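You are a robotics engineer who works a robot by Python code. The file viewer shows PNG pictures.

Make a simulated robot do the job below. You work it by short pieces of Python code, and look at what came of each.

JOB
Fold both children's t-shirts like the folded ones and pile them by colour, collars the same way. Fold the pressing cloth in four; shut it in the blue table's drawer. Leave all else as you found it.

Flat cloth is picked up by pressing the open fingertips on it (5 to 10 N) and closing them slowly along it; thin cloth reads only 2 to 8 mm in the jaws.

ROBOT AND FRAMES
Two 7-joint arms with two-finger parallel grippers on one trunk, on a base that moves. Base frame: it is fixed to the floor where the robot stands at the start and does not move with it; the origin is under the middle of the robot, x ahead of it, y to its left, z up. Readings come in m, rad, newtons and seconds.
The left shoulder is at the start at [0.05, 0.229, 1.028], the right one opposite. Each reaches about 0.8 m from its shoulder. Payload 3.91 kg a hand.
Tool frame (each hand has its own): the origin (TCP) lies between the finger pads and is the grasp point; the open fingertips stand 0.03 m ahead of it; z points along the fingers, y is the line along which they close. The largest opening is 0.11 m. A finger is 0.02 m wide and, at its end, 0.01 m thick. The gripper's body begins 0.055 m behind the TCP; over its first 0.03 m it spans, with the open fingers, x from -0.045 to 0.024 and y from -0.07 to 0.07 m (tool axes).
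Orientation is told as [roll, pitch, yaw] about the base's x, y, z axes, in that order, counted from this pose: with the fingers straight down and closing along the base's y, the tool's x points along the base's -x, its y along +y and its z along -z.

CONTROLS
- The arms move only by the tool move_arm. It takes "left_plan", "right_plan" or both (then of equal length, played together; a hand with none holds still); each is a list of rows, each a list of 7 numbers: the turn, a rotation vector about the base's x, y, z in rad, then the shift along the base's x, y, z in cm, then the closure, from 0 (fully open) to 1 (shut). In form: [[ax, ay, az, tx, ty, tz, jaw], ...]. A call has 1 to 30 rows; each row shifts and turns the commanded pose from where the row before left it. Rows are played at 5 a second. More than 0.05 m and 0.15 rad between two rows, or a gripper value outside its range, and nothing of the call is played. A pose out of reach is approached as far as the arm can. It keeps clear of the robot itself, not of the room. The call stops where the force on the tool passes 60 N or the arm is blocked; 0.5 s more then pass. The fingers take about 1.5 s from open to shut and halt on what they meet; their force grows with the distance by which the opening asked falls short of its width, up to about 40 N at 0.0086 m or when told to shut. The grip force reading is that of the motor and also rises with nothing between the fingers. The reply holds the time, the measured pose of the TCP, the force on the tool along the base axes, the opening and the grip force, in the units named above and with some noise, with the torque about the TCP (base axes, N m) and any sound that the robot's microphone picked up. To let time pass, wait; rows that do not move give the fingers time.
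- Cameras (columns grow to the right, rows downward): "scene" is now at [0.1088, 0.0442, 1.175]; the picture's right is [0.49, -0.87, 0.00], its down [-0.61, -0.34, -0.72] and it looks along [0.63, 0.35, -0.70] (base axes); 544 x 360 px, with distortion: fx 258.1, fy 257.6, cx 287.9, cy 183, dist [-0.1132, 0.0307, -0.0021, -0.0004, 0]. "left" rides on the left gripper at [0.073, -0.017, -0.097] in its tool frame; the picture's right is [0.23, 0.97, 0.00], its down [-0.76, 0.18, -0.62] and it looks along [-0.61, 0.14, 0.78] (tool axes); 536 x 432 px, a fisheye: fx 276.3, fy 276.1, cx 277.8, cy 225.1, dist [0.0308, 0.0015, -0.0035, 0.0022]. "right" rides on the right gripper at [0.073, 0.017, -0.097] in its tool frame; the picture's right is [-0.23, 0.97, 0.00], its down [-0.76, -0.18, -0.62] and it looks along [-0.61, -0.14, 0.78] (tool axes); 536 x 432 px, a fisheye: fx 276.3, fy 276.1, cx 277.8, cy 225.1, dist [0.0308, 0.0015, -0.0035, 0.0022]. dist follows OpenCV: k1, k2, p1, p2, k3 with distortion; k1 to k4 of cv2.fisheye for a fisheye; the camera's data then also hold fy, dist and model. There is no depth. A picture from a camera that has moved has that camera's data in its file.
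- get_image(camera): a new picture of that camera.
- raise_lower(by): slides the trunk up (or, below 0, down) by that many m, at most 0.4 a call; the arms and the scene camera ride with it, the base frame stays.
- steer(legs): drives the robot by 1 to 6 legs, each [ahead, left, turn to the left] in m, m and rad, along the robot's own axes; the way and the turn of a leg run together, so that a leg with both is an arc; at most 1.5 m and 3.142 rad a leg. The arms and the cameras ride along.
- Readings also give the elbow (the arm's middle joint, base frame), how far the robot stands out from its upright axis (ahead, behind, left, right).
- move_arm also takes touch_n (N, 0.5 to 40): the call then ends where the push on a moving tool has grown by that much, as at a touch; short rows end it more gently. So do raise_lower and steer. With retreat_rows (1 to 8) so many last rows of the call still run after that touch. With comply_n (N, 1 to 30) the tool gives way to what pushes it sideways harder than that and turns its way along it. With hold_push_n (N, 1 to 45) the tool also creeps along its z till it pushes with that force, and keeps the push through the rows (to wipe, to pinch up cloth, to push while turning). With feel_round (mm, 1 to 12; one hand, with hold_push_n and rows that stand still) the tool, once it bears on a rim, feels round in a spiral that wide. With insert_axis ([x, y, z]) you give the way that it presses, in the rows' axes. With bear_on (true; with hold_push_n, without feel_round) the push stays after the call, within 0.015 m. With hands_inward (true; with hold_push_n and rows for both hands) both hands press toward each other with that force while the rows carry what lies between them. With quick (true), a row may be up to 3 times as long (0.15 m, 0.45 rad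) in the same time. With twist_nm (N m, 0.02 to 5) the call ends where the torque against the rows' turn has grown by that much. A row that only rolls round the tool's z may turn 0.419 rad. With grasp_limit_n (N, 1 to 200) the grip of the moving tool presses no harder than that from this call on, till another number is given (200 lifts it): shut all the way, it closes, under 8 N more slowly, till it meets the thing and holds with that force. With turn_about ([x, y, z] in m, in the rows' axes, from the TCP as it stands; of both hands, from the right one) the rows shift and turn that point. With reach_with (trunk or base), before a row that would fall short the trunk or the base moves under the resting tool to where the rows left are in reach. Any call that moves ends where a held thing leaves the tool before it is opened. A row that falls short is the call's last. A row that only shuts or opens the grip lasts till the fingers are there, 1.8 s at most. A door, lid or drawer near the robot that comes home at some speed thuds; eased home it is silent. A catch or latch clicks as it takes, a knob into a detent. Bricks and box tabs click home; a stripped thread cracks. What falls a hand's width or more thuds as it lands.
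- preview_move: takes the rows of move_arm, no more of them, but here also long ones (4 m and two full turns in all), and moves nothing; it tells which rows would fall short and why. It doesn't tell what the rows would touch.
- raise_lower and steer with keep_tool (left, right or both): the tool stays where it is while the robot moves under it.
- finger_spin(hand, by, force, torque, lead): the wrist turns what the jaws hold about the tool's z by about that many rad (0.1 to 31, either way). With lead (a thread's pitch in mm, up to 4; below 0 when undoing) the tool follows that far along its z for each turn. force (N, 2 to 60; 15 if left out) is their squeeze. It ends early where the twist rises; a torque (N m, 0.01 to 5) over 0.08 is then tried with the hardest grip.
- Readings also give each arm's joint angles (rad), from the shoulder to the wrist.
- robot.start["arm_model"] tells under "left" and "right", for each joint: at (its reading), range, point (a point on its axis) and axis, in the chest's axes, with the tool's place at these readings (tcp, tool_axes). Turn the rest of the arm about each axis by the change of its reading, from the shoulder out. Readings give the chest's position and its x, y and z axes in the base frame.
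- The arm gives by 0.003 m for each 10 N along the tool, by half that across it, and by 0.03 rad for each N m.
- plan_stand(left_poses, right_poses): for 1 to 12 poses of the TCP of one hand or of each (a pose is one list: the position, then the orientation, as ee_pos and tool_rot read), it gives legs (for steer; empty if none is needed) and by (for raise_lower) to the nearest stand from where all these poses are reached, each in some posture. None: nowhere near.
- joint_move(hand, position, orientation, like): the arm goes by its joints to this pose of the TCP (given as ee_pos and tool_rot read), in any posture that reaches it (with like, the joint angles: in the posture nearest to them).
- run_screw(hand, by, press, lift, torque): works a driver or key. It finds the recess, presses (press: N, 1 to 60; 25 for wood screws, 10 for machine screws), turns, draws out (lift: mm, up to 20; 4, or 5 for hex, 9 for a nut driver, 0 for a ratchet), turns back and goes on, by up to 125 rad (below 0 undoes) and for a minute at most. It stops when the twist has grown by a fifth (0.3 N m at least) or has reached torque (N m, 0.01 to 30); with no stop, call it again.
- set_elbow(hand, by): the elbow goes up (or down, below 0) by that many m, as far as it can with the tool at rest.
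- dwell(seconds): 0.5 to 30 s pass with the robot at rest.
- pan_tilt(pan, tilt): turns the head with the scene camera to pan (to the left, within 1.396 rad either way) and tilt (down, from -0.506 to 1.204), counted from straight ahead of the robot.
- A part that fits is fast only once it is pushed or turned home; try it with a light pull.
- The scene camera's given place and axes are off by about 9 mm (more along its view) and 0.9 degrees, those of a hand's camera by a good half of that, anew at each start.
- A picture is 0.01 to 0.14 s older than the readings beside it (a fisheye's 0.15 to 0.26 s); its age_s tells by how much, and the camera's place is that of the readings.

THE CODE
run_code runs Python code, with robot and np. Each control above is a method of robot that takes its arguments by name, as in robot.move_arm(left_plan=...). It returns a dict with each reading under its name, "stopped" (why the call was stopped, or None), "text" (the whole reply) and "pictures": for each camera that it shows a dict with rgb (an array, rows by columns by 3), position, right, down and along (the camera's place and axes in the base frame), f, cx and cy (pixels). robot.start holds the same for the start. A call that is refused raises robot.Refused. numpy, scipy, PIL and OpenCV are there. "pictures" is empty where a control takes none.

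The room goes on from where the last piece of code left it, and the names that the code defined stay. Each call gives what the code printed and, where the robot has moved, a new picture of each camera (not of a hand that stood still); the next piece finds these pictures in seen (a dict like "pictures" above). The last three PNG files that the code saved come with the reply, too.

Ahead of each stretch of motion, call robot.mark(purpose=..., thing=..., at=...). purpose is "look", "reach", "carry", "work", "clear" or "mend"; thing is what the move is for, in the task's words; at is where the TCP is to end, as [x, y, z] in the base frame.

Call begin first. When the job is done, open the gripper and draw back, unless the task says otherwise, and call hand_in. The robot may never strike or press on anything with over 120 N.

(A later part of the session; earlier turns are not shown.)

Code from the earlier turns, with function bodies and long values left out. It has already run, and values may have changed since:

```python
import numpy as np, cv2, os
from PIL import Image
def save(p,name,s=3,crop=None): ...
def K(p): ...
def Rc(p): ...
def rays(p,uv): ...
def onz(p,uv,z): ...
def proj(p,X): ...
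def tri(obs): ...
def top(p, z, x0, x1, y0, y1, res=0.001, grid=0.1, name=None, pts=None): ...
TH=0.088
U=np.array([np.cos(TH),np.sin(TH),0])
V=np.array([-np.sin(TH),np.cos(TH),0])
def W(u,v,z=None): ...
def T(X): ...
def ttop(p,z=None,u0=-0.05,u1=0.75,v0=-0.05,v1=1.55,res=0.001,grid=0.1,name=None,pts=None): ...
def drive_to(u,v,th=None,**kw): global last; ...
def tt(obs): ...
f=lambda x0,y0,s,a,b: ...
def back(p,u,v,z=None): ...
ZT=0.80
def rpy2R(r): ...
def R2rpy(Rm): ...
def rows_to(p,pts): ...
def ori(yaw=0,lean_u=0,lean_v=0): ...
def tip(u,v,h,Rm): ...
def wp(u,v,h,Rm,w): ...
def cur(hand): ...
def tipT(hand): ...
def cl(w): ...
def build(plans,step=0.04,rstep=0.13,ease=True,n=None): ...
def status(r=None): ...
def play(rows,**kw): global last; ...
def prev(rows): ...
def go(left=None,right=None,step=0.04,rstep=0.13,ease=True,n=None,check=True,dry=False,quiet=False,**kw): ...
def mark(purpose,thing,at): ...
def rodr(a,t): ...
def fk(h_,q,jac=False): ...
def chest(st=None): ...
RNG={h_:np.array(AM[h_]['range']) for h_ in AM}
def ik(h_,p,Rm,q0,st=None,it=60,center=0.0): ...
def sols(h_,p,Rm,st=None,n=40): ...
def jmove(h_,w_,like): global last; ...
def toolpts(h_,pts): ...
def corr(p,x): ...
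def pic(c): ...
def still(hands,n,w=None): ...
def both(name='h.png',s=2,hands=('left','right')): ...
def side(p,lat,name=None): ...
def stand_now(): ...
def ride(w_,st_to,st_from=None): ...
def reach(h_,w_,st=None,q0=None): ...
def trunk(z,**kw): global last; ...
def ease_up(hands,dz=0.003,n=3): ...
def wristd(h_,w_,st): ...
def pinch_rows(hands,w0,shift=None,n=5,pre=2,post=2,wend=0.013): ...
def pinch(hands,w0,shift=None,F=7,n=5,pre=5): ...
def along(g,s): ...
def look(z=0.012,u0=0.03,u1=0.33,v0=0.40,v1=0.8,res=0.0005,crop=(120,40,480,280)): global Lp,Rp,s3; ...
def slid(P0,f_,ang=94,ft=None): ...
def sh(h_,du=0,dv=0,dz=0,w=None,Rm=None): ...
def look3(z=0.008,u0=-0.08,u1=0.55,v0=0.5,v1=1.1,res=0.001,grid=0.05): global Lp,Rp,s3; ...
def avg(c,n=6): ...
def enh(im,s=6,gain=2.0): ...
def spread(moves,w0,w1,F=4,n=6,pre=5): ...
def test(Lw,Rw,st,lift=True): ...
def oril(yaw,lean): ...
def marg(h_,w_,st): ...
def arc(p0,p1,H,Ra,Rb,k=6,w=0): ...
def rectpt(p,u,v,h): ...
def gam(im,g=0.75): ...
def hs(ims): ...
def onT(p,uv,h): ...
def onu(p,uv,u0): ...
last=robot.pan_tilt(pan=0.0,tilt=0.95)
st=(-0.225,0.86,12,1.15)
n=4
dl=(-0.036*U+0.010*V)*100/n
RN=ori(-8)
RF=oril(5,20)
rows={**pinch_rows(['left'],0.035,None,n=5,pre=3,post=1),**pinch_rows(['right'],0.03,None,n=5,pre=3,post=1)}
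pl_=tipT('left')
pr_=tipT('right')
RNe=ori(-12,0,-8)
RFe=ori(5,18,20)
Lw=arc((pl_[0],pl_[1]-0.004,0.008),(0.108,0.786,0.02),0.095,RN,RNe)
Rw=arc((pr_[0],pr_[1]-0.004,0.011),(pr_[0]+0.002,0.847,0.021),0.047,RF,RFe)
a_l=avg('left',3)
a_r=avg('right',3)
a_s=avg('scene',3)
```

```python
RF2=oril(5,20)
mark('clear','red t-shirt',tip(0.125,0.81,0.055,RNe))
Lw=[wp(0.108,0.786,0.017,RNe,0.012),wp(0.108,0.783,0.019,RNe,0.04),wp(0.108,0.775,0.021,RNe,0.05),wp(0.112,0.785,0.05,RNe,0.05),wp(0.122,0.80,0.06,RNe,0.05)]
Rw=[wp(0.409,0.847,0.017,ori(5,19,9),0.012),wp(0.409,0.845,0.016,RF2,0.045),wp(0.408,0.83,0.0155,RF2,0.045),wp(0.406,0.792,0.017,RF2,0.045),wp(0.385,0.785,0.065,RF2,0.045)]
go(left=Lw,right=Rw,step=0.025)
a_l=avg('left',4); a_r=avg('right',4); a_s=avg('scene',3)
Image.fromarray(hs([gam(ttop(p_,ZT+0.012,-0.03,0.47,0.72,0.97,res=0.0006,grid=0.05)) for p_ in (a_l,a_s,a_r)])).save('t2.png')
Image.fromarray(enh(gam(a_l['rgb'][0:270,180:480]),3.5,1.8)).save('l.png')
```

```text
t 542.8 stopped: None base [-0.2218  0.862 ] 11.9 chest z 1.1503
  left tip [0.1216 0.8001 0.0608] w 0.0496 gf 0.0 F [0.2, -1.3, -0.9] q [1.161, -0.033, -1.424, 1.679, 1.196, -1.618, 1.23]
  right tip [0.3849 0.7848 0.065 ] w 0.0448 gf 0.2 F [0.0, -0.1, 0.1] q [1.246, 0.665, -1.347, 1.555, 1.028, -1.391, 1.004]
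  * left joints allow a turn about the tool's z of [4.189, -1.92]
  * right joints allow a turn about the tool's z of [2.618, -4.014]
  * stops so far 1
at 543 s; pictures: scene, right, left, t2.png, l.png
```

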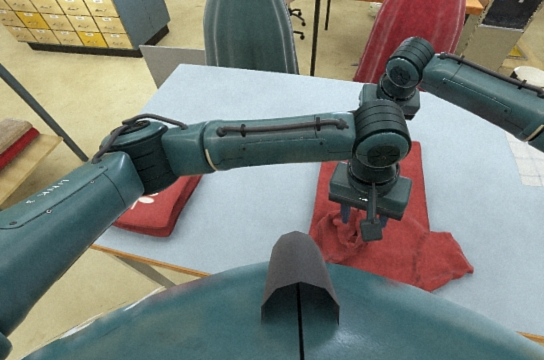

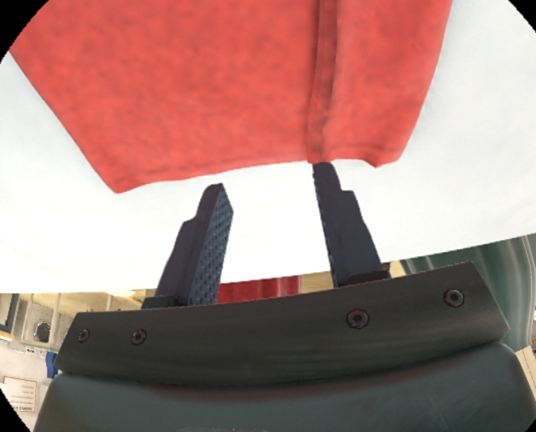

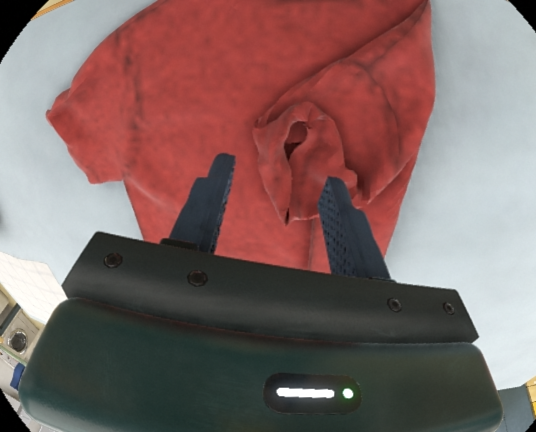

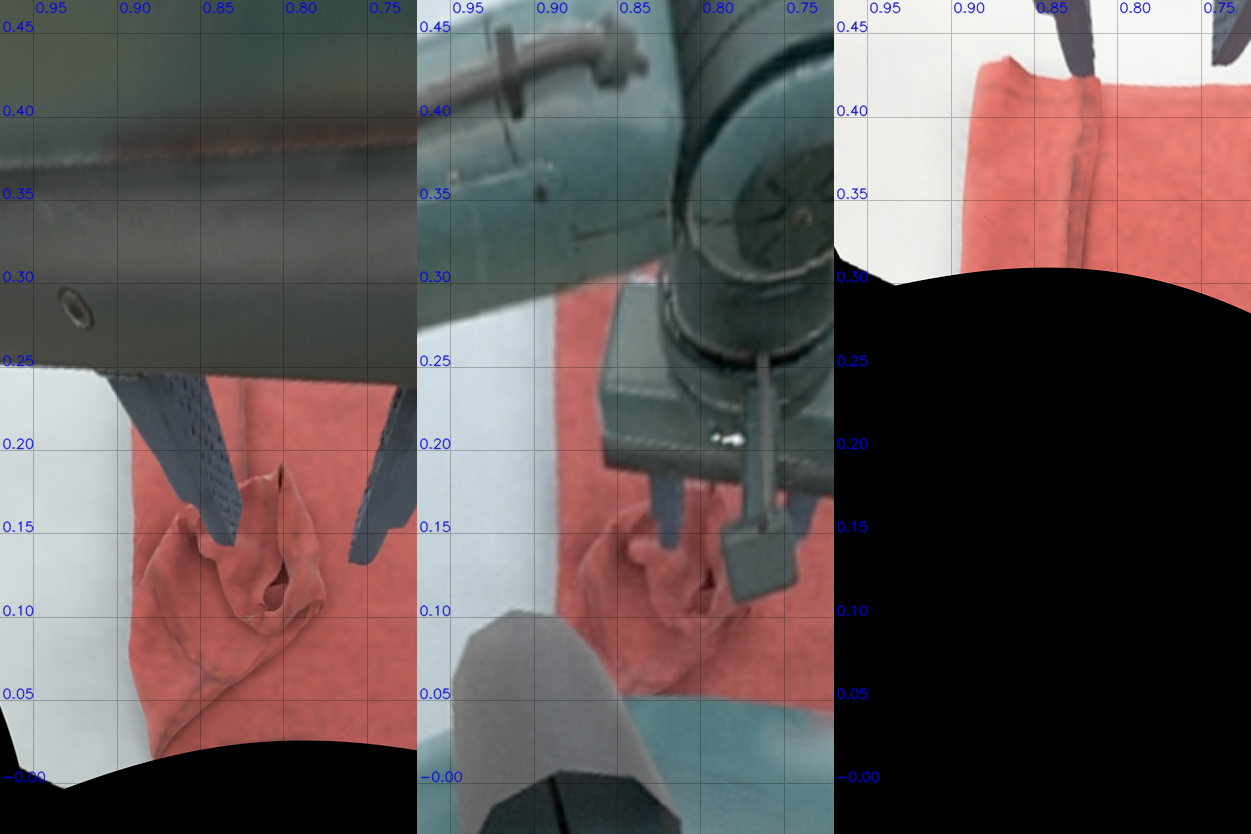

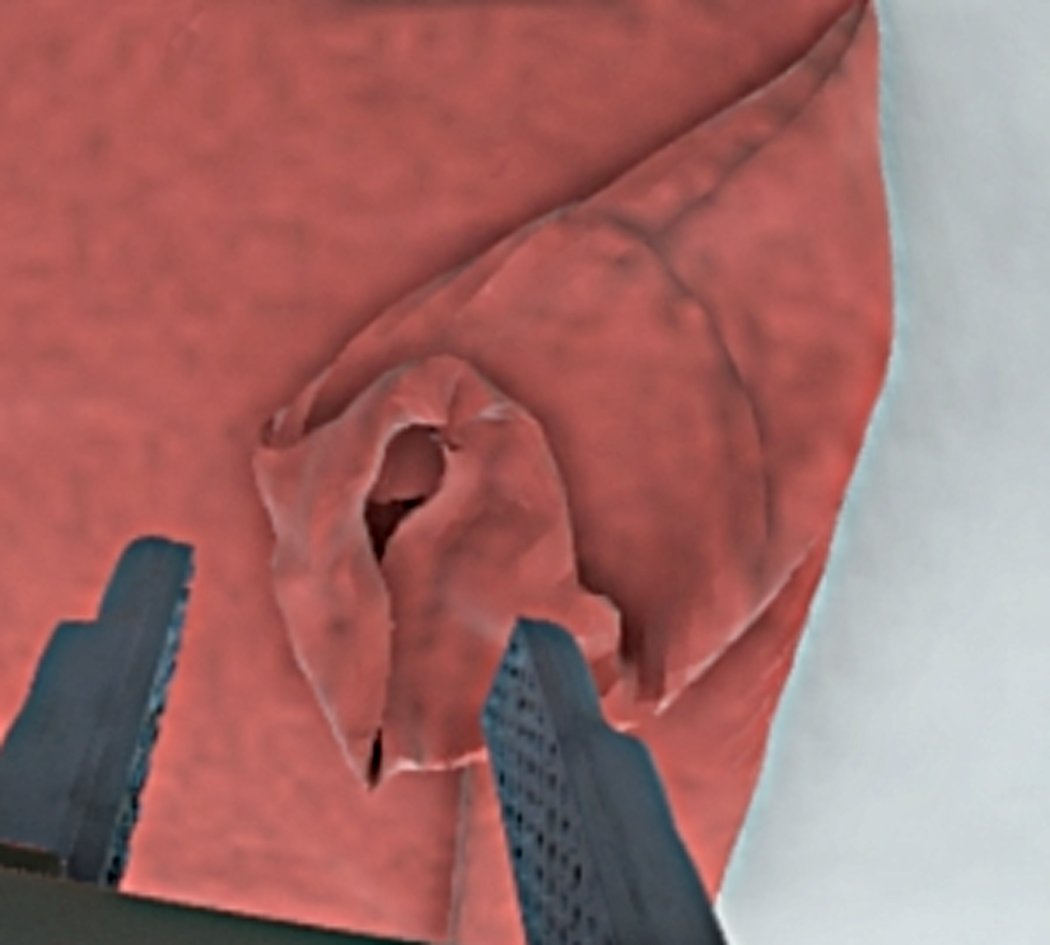

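```python
mark('work','red t-shirt',tip(0.122,0.75,0.021,RNe))
go(left=[wp(0.122,0.828,0.045,RNe,0.05),wp(0.122,0.828,0.0215,RNe,0.05),wp(0.122,0.79,0.0205,RNe,0.05),wp(0.122,0.748,0.0205,RNe,0.05),wp(0.122,0.745,0.06,RNe,0.05)],step=0.022,quiet=True)
st=(-0.222,0.73,-12,1.15)
mark('reach','red t-shirt',tip(0.36,0.79,0.12,oril(-8,18)))
go(left=[sh('left',0,0.07,0.05),ride(wp(0.35,0.79,0.13,oril(-8,16),0.03),st)],right=[sh('right',0,0,0.05),ride(wp(0.09,0.52,0.10,ori(8),0.035),st)],step=0.048,rstep=0.145,quiet=True)
drive_to(st[0],st[1],TH+np.radians(st[2])); status()
a_s=avg('scene'); a_r=avg('right'); a_l=avg('left')
Image.fromarray(gam(ttop(a_s,ZT+0.008,-0.02,0.48,0.52,0.95,res=0.0006,grid=0.05))).save('t1.png')
Image.fromarray(hs([gam(ttop(a_l,ZT+0.006,0.2,0.48,0.6,0.92,res=0.0005,grid=0.05)),gam(ttop(a_r,ZT+0.008,-0.03,0.25,0.52,0.92,res=0.0005,grid=0.05))])).save('t2.png')
```

```text
[-0.00010815816526485591, -0.132992249599367, -0.4174395102393196] None [-0.222   0.7289  0.    ] -0.107
t 550.4 stopped: None base [-0.222   0.7289] -11.2 chest z 1.1506
  left tip [0.3516 0.8013 0.1301] w 0.0301 gf 0.2 F [0.2, -0.2, -1.2] q [1.29, 0.651, -1.21, 1.655, 1.127, -1.623, 0.988]
  right tip [0.0955 0.5279 0.0998] w 0.0358 gf 0.1 F [0.4, 0.0, -0.1] q [1.26, 0.754, -1.342, 2.189, 1.395, -1.714, 1.049]
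  * stops so far 1
at 550 s; pictures: scene, right, left, t1.png, t2.png
```

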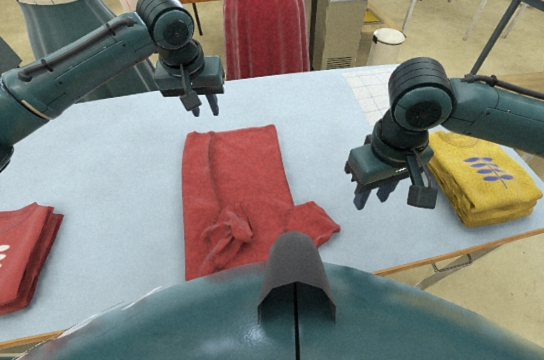

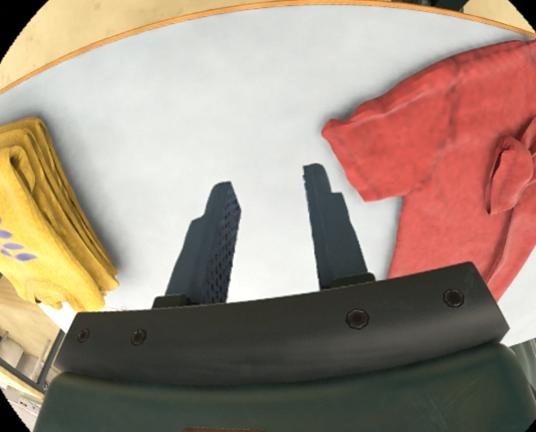

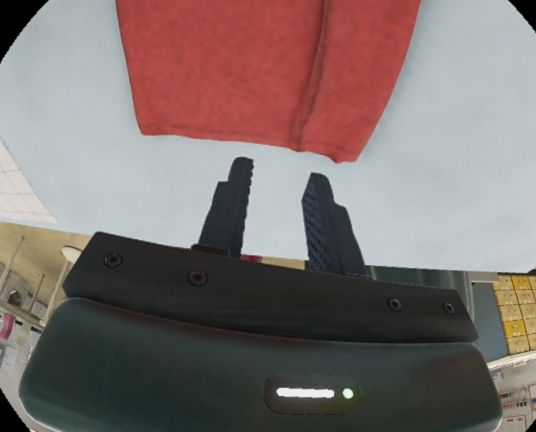

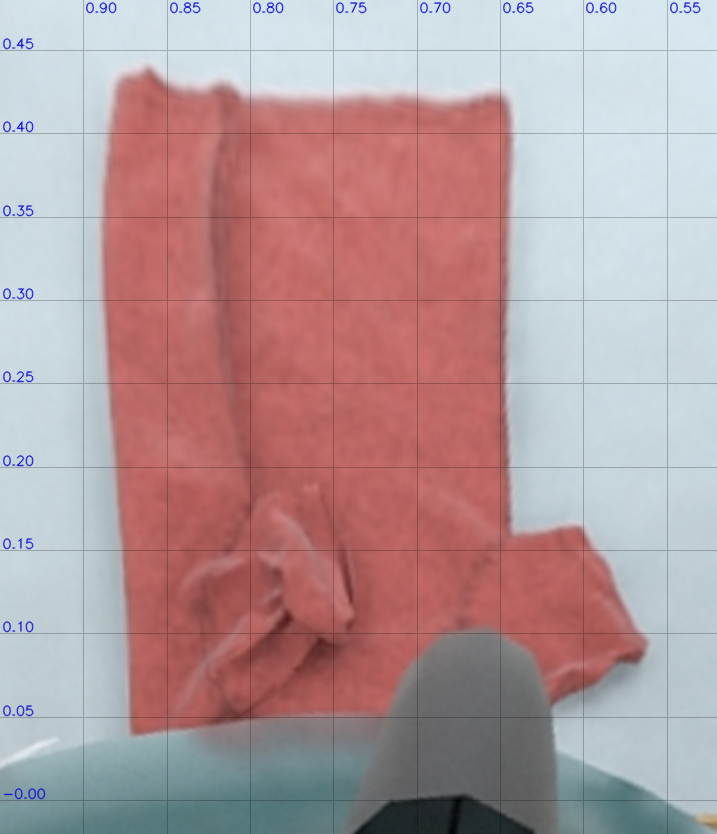

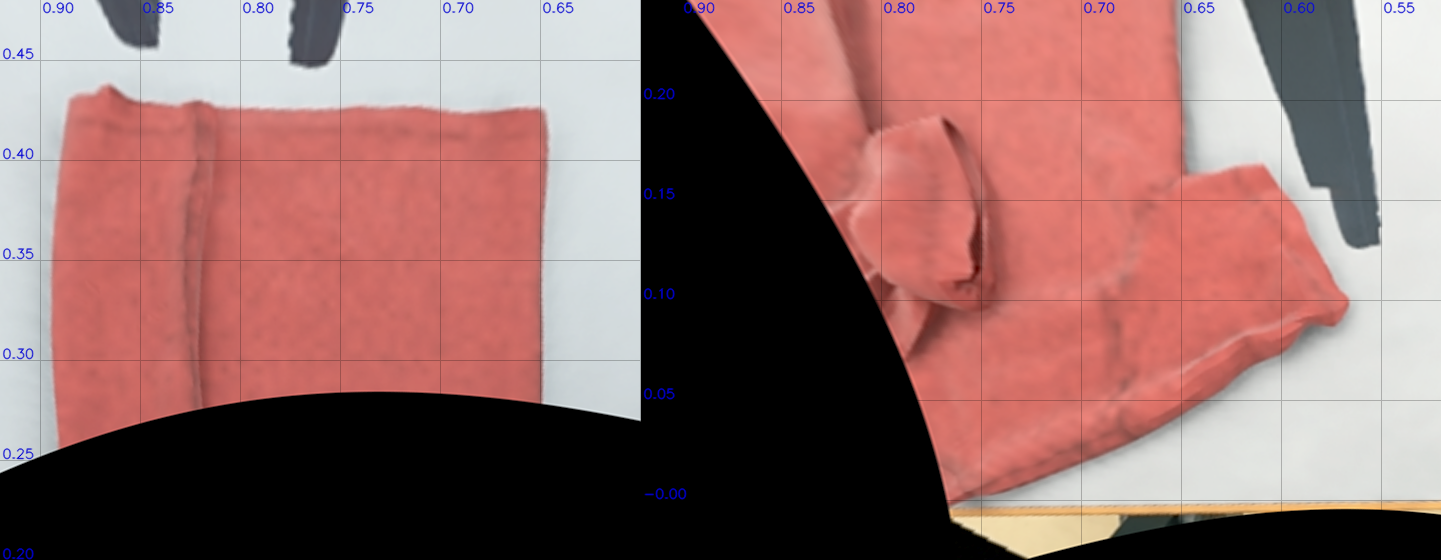

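```python
SL=ori(-85,0,-16); SR=ori(85,0,16)
mark('mend','red t-shirt',tip(0.095,0.885,0.008,SL))
go(left=[wp(0.2,0.86,0.11,ori(-50,8,-10),0.05),wp(0.10,0.858,0.06,SL,0.06),wp(0.095,0.853,0.016,SL,0.06)],right=[wp(0.11,0.66,0.10,ori(50,0,10),0.03),wp(0.132,0.748,0.06,SR,0.03),wp(0.132,0.754,0.018,SR,0.03)],step=0.04,rstep=0.145,quiet=True)
n=5; dl=(0.036*V)*100/n
play({'left_plan':[[0,0,0,0,0,0,cl(0.06)]]*4+[[0,0,0,*map(float,dl),cl(0.06)]]*n,'right_plan':[[0,0,0,0,0,0,cl(0.03)]]*(4+n)},hold_push_n=4); status()
RN=ori(10); RF=oril(-5,18)
mark('reach','red t-shirt',tip(0.10,0.585,0.01,RN))
go(left=[sh('left',0,0.006,0.045),wp(0.28,0.78,0.09,ori(-40,10,-6),0.04),wp(0.395,0.665,0.06,RF,0.03)],right=[sh('right',0,-0.006,0.045),wp(0.115,0.65,0.08,ori(42,0,7),0.035),wp(0.10,0.585,0.055,RN,0.035)],step=0.042,rstep=0.145)
a_s=avg('scene',4); a_r=avg('right',4); a_l=avg('left',4)
Image.fromarray(hs([gam(ttop(p_,ZT+0.008,-0.03,0.47,0.54,0.93,res=0.0007,grid=0.05)) for p_ in (a_l,a_s,a_r)])).save('t2.png')
```

```text
t 556.2 stopped: None base [-0.222   0.7285] -11.3 chest z 1.1512
  left tip [0.0969 0.8846 0.0096] w 0.0595 gf 0.0 F [-0.2, -3.5, 8.1] q [0.829, 1.333, -1.353, 2.398, 1.157, -1.084, -0.227]
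  right tip [0.1323 0.7561 0.0105] w 0.0298 gf 0.1 F [0.4, 0.2, 0.2] q [1.14, 0.183, -1.541, 1.749, 1.204, -1.319, -0.133]
  * left joints allow a turn about the tool's z of [2.793, -3.142]
  * right joints allow a turn about the tool's z of [3.665, -2.967]
  * stops so far 1
t 559.4 stopped: None base [-0.222   0.7285] -11.3 chest z 1.1512
  left tip [0.3944 0.6662 0.0562] w 0.0305 gf 0.1 F [0.0, -0.7, -1.0] q [1.23, 0.187, -1.258, 1.122, 0.913, -1.459, 0.986]
  right tip [0.1    0.585  0.0552] w 0.0358 gf 0.0 F [0.2, -0.1, 0.0] q [1.173, 0.562, -1.419, 2.103, 1.251, -1.679, 1.136]
  * left joints allow a turn about the tool's z of [4.014, -2.618]
  * right joints allow a turn about the tool's z of [1.92, -4.189]
  * stops so far 1
at 559 s; pictures: scene, right, left, t2.png
```

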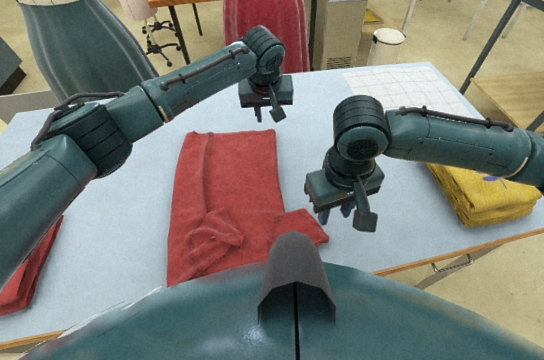

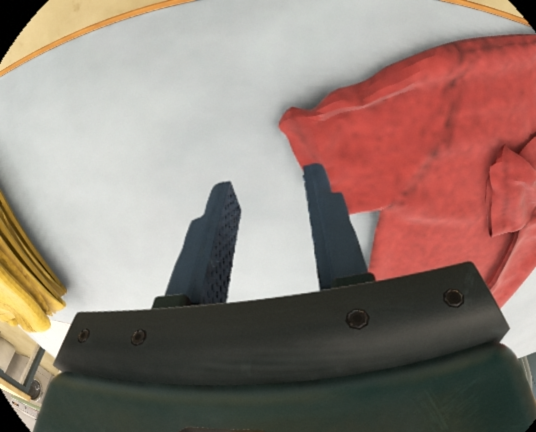

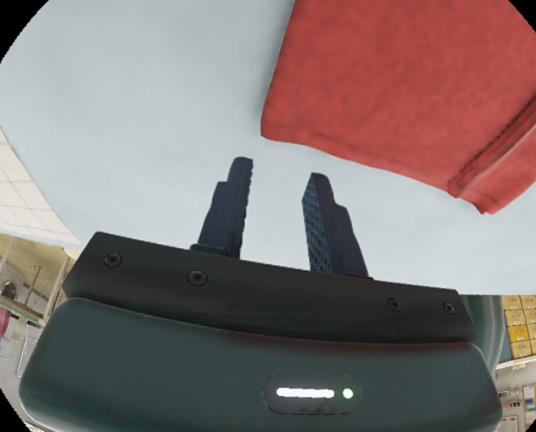

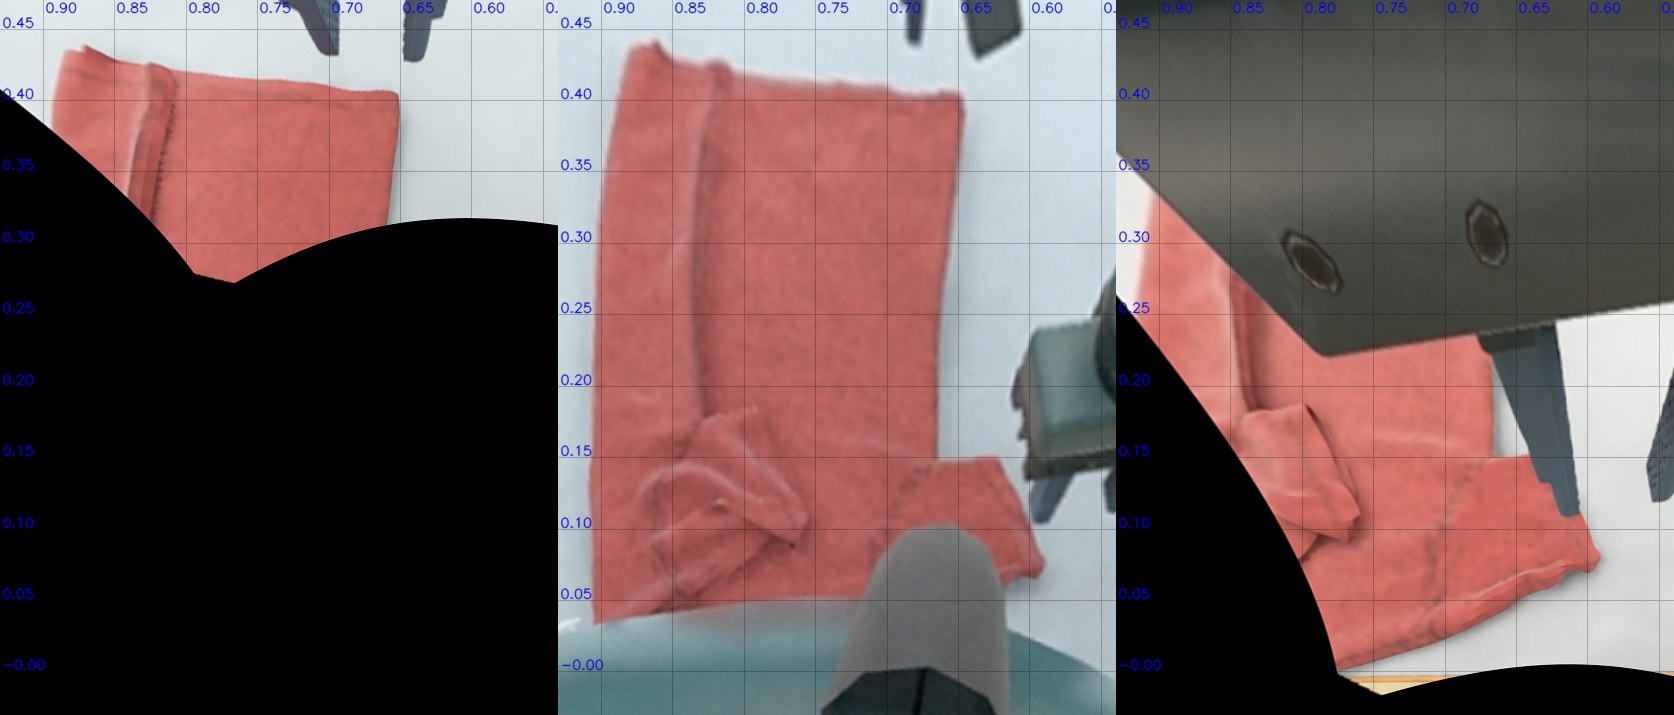

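```python
RN=ori(22); RF=oril(-7,18)
go(left=[wp(0.386,0.667,0.033,RF,0.03),wp(0.385,0.667,0.011,RF,0.03)],right=[wp(0.098,0.619,0.035,RN,0.035),wp(0.098,0.621,0.009,RN,0.035)],step=0.02,quiet=True)
rows={**pinch_rows(['left'],0.03,None,n=5,pre=3,post=1),**pinch_rows(['right'],0.035,None,n=5,pre=3,post=1)}
play(rows,hold_push_n=6); status()
assert last['left_grip_width']>0.001 and last['right_grip_width']>0.001
pl_=tipT('left'); pr_=tipT('right')
RNe=ori(-15,0,-10); RFe=ori(-7,17,-22)
Lw=arc((pl_[0],pl_[1]+0.004,0.011),(pl_[0]+0.006,0.739,0.021),0.04,RF,RFe); Rw=arc((pr_[0],pr_[1]+0.004,0.008),(0.103,0.823,0.036),0.078,RN,RNe)
mark('work','red t-shirt',Rw[-1][0])
go(left=Lw,right=Rw,step=0.026)
a_l=avg('left',3); a_r=avg('right',3); a_s=avg('scene',3)
Image.fromarray(hs([gam(ttop(p_,ZT+0.01,-0.03,0.47,0.67,0.94,res=0.0006,grid=0.05)) for p_ in (a_l,a_s,a_r)])).save('t2.png')
```

```text
t 568.6 stopped: None base [-0.222   0.7285] -11.3 chest z 1.1512
  left tip [0.388  0.6661 0.0065] w 0.0046 gf 6.8 F [-0.2, -0.6, 4.5] q [1.147, 0.183, -1.285, 1.103, 0.852, -1.365, 0.963]
  right tip [0.0979 0.6221 0.0037] w 0.0049 gf 4.6 F [0.0, -1.1, 7.3] q [1.107, 0.443, -1.527, 2.005, 1.122, -1.6, 0.962]
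  * left_mean force [-0.51, -0.44, 5.67]
  * right_mean force [0.1, -0.24, 5.49]
  * left joints allow a turn about the tool's z of [4.014, -2.618]
  * right joints allow a turn about the tool's z of [2.269, -4.014]
  * stops so far 1
t 571.7 stopped: None base [-0.222   0.7285] -11.3 chest z 1.1501
  left tip [0.3941 0.7398 0.0172] w 0.0043 gf 6.0 F [-0.8, -0.9, -0.4] q [0.984, 0.545, -1.075, 1.382, 1.061, -1.143, 0.775]
  right tip [0.103  0.8222 0.033 ] w 0.0031 gf 39.7 F [0.0, -0.3, 0.1] q [1.304, -0.339, -1.676, 1.382, 1.323, -1.686, 1.815]
  * left joints allow a turn about the tool's z of [3.84, -2.443]
  * right joints allow a turn about the tool's z of [1.222, -4.712]
  * stops so far 1
at 572 s; pictures: scene, right, left, t2.png
```

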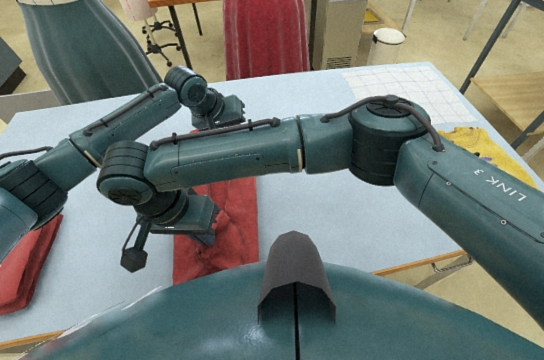

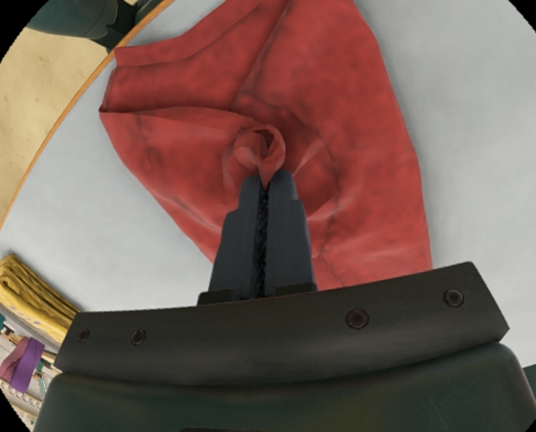

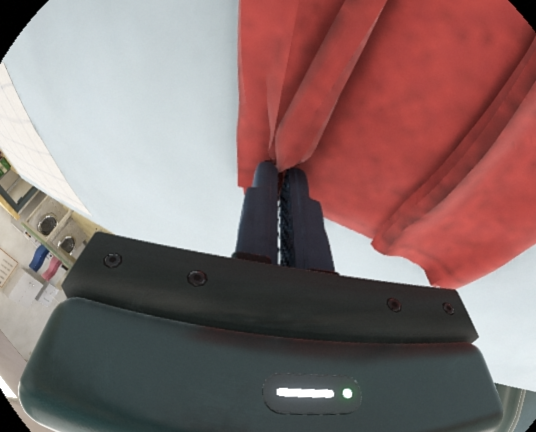

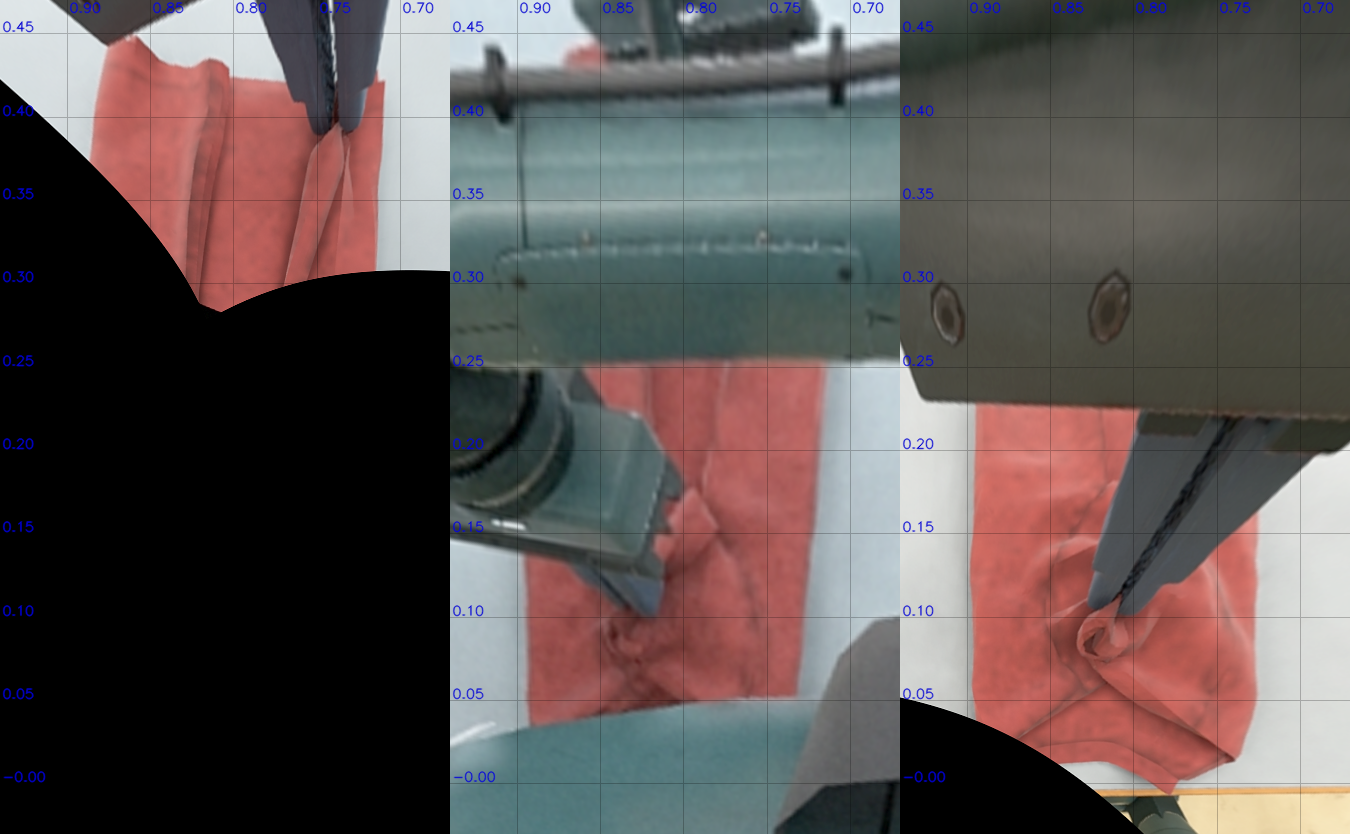

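```python
RF2=oril(-7,18); RN2=ori(-12,0,0)
mark('clear','red t-shirt',tip(0.10,0.85,0.08,RN2))
Lw=[wp(0.394,0.738,0.017,ori(-7,17,-10),0.012),wp(0.394,0.739,0.016,RF2,0.045),wp(0.395,0.752,0.0155,RF2,0.045),wp(0.397,0.787,0.018,RF2,0.045),wp(0.38,0.80,0.065,RF2,0.045)]
Rw=[wp(0.103,0.816,0.03,ori(-14,0,-6),0.012),wp(0.103,0.816,0.031,RN2,0.05),wp(0.104,0.828,0.032,ori(-12,0,5),0.05),wp(0.106,0.858,0.034,ori(-12,0,10),0.05),wp(0.106,0.855,0.08,ori(-8,0,10),0.05)]
go(left=Lw,right=Rw,step=0.025,quiet=True)
st=(-0.215,0.805,0,1.15)
SL=ori(-90,0,-14); SR=ori(90,0,14)
mark('reach','red t-shirt',tip(0.11,0.87,0.08,SL))
go(left=[sh('left',-0.03,0.04,0.04),ride(wp(0.12,0.90,0.11,SL,0.08),st)],right=[sh('right',0,-0.08,0.03),ride(wp(0.12,0.72,0.11,SR,0.08),st)],step=0.048,rstep=0.145,quiet=True)
drive_to(st[0],st[1],TH+np.radians(st[2])); status()
a_s=avg('scene'); a_r=avg('right'); a_l=avg('left')
Image.fromarray(hs([gam(ttop(p_,ZT+0.01,-0.03,0.47,0.67,0.94,res=0.00055,grid=0.05)) for p_ in (a_l,a_s,a_r)])).save('t2.png')
```

```text
[-0.0005237983933349321, 0.07691251335561831, 0.197] None [-0.2152  0.8067  0.    ] 0.095
t 579.5 stopped: None base [-0.2152  0.8067] 0.4 chest z 1.1499
  left tip [0.1205 0.9015 0.1102] w 0.0811 gf 0.1 F [-0.1, -0.9, -0.9] q [1.15, 0.768, -1.215, 2.253, 1.41, -1.56, -0.164]
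  right tip [0.1201 0.7214 0.1108] w 0.0796 gf 0.1 F [0.3, 0.1, 0.0] q [1.351, 0.789, -1.431, 2.253, 1.47, -1.414, -0.12]
  * stops so far 1
at 579 s; pictures: scene, right, left, t2.png
```

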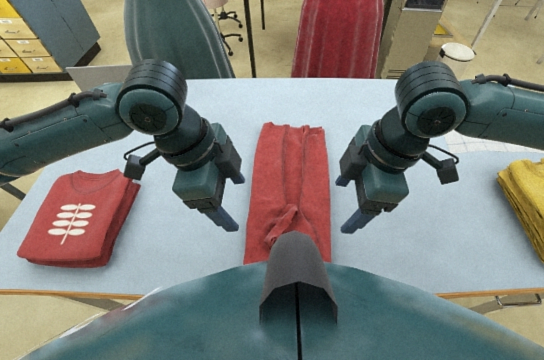

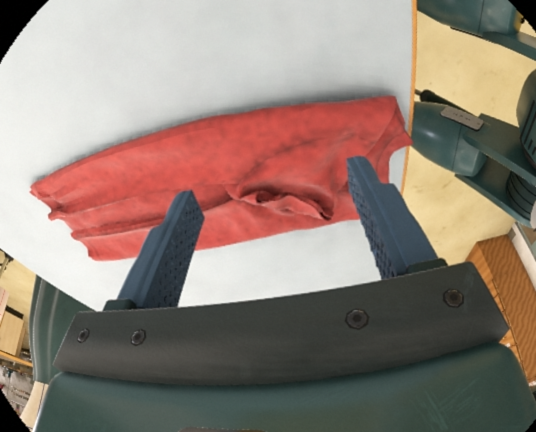

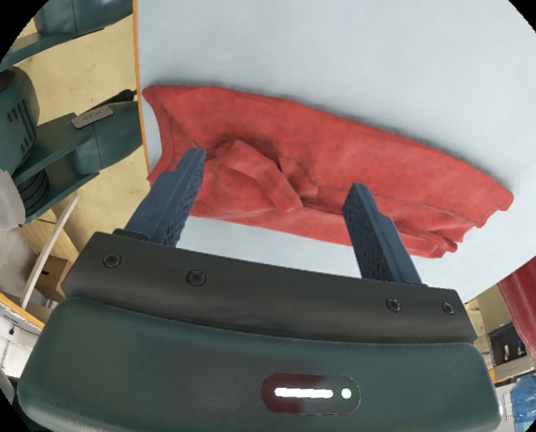

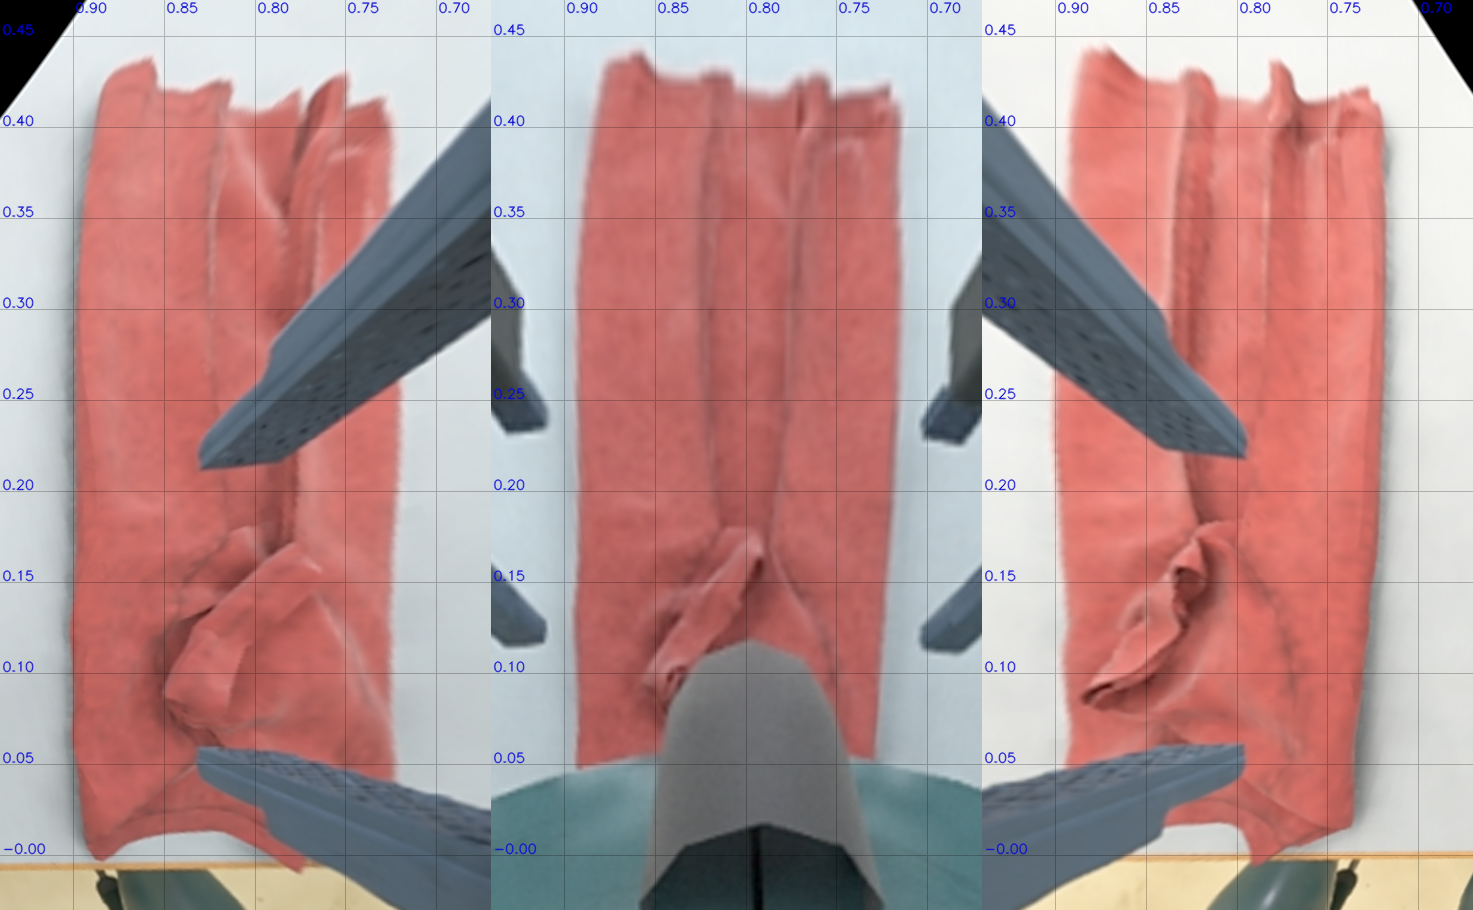

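```python
SR=ori(90,0,16); HL=ori(-90,0,-33); SL=ori(-90,0,-16)
mark('work','red t-shirt',tip(0.10,0.90,0.01,SL))
go(left=[wp(0.115,0.85,0.09,ori(-90,0,-22),0.05),wp(0.112,0.815,0.075,HL,0.035)],right=[wp(0.108,0.745,0.06,SR,0.08),wp(0.10,0.751,0.014,SR,0.08)],step=0.035,quiet=True)
play(still(['right'],4),hold_push_n=12,bear_on=True)
go(left=[wp(0.11,0.797,0.055,HL,0.035),wp(0.11,0.795,0.031,HL,0.035),wp(0.118,0.83,0.031,HL,0.035),wp(0.128,0.878,0.027,ori(-90,0,-22),0.035),wp(0.11,0.882,0.04,SL,0.09),wp(0.10,0.876,0.013,SL,0.10)],step=0.022,quiet=True)
n=4; dl=(0.028*V)*100/n
play({'left_plan':[[0,0,0,0,0,0,cl(0.10)]]*3+[[0,0,0,*map(float,dl),cl(0.10)]]*n},hold_push_n=2.5); status()
a_s=avg('scene',4); a_r=avg('right',4); a_l=avg('left',4)
Image.fromarray(hs([gam(ttop(p_,ZT+0.01,-0.03,0.3,0.67,0.96,res=0.00055,grid=0.05)) for p_ in (a_l,a_s,a_r)])).save('t2.png')
```

```text
t 587.8 stopped: None base [-0.2151  0.807 ] 0.4 chest z 1.1499
  left tip [0.1004 0.9    0.0087] w 0.0995 gf 0.1 F [0.9, -4.6, 6.4] q [0.904, 0.82, -1.342, 2.229, 1.122, -1.339, -0.23]
  right tip [0.1003 0.7542 0.0073] w 0.0794 gf 0.0 F [0.2, -0.2, 11.0] q [1.122, 0.7, -1.585, 2.187, 1.133, -1.243, -0.072]
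  * right_still pressing with 12
  * left joints allow a turn about the tool's z of [2.967, -3.665]
  * stops so far 1
at 588 s; pictures: scene, right, left, t2.png
```

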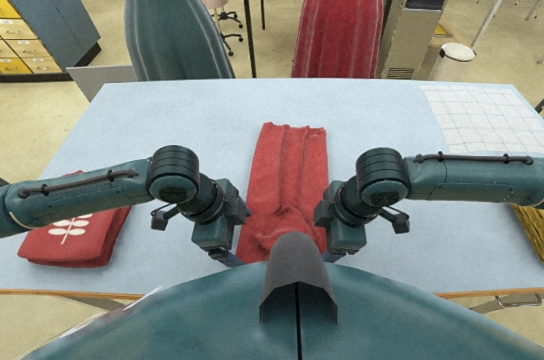

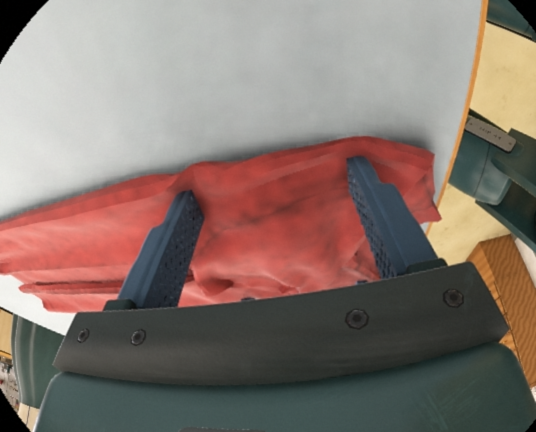

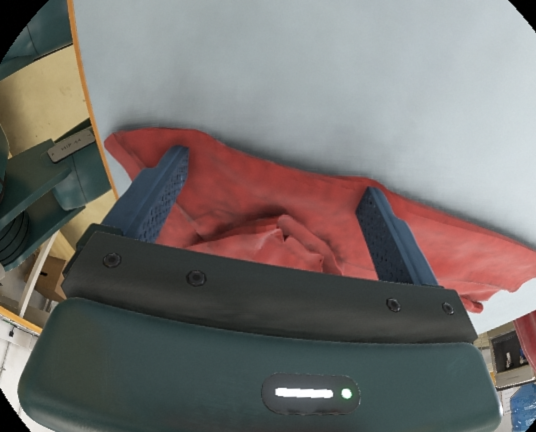

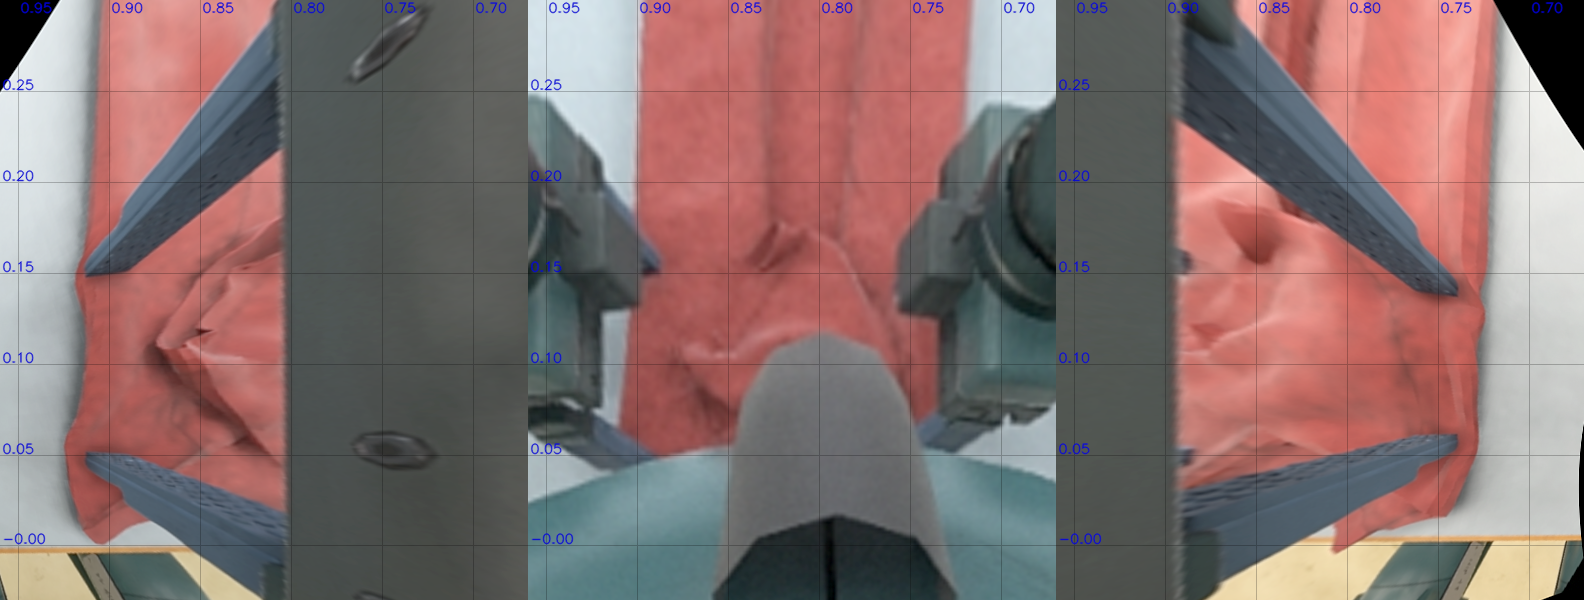

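```python
go(left=[sh('left',0,0.008,0.03),wp(0.06,0.905,0.06,ori(-90,0,-20),0.02)],step=0.035)
a_r=avg('right',4); a_l=avg('left',6)
Image.fromarray(enh(gam(ttop(a_l,ZT+0.008,-0.03,0.2,0.72,0.95,res=0.0003,grid=0.02)),1,2.0)).save('t2.png')
print(RNG['right'])
```

```text
t 590.0 stopped: None base [-0.2152  0.807 ] 0.4 chest z 1.1498
  left tip [0.0605 0.9063 0.0573] w 0.02 gf 0.1 F [-0.1, -0.9, -0.9] q [0.927, 0.915, -1.274, 2.438, 1.197, -1.375, -0.145]
  right tip [0.1003 0.7542 0.0073] w 0.0794 gf 0.0 F [0.1, -0.8, 11.3] q [1.122, 0.7, -1.585, 2.189, 1.133, -1.244, -0.072]
  * right_still pressing with 12
  * left joints allow a turn about the tool's z of [2.967, -3.491]
  * stops so far 1
[[-1.1519  2.9671]
 [-0.4014  2.5656]
 [-2.5656  2.5656]
 [ 0.0349  2.5133]
 [-2.8623  2.8623]
 [-2.0071  2.0071]
 [-3.002   3.002 ]]
at 590 s; pictures: scene, left, t2.png
```

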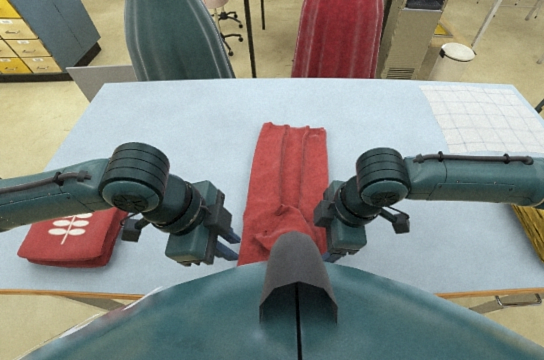

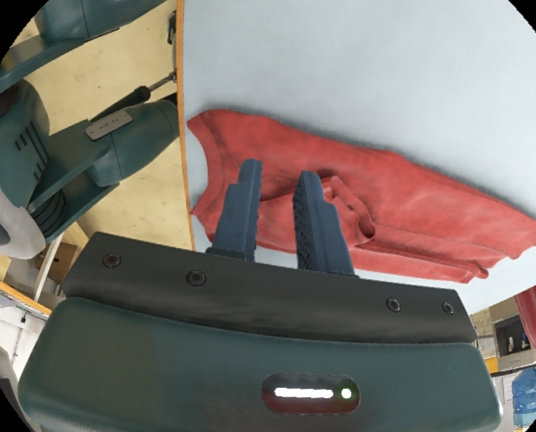

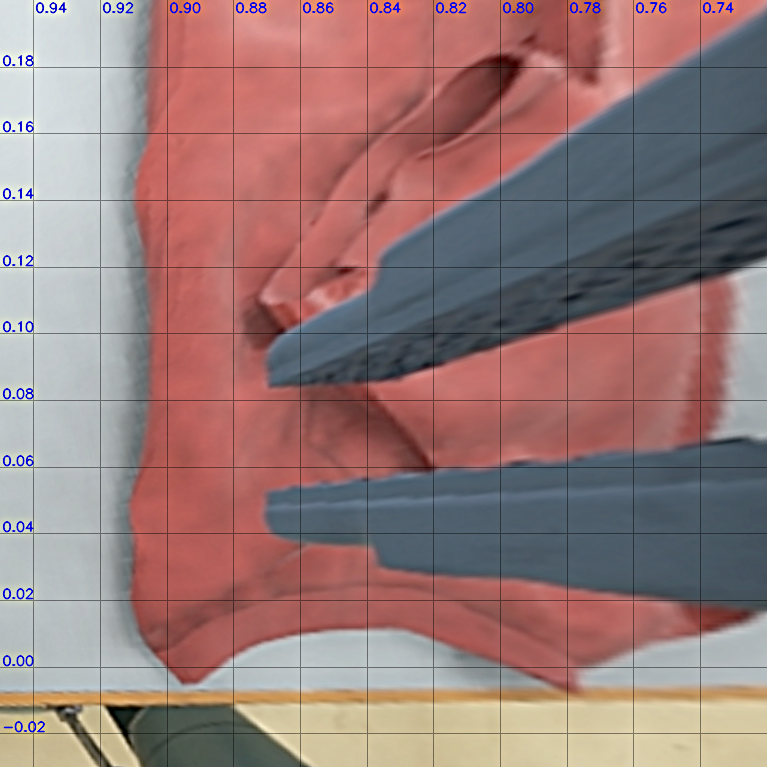

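```python
PL=ori(-90,1,-12); PR=ori(90,0,12)
mark('reach','red t-shirt',tip(0.398,0.862,0.01,PL))
go(left=[wp(0.10,0.90,0.07,ori(-90,0,-18),0.025),wp(0.33,0.872,0.07,PL,0.04),wp(0.395,0.866,0.04,PL,0.04)],right=[sh('right',0,-0.008,0.045),wp(0.32,0.74,0.07,PR,0.05),wp(0.385,0.742,0.045,PR,0.04)],step=0.045)
a_r=avg('right',3); a_l=avg('left',3)
Image.fromarray(hs([gam(ttop(p_,ZT+0.008,0.3,0.48,0.69,0.92,res=0.0004,grid=0.02)) for p_ in (a_l,a_r)])).save('t2.png')
```

```text
t 592.9 stopped: None base [-0.2152  0.807 ] 0.4 chest z 1.1493
  left tip [0.3948 0.8663 0.0392] w 0.0386 gf 0.1 F [-0.2, -1.0, -0.7] q [1.276, 0.155, -1.25, 0.805, 1.34, -1.424, -0.981]
  right tip [0.3845 0.7416 0.0395] w 0.0401 gf 0.0 F [0.2, 0.2, -0.1] q [1.333, 0.227, -1.415, 0.89, 1.494, -1.377, -0.937]
  * left joints allow a turn about the tool's z of [1.92, -4.014]
  * right joints allow a turn about the tool's z of [3.84, -1.92]
  * stops so far 1
at 593 s; pictures: scene, right, left, t2.png
```

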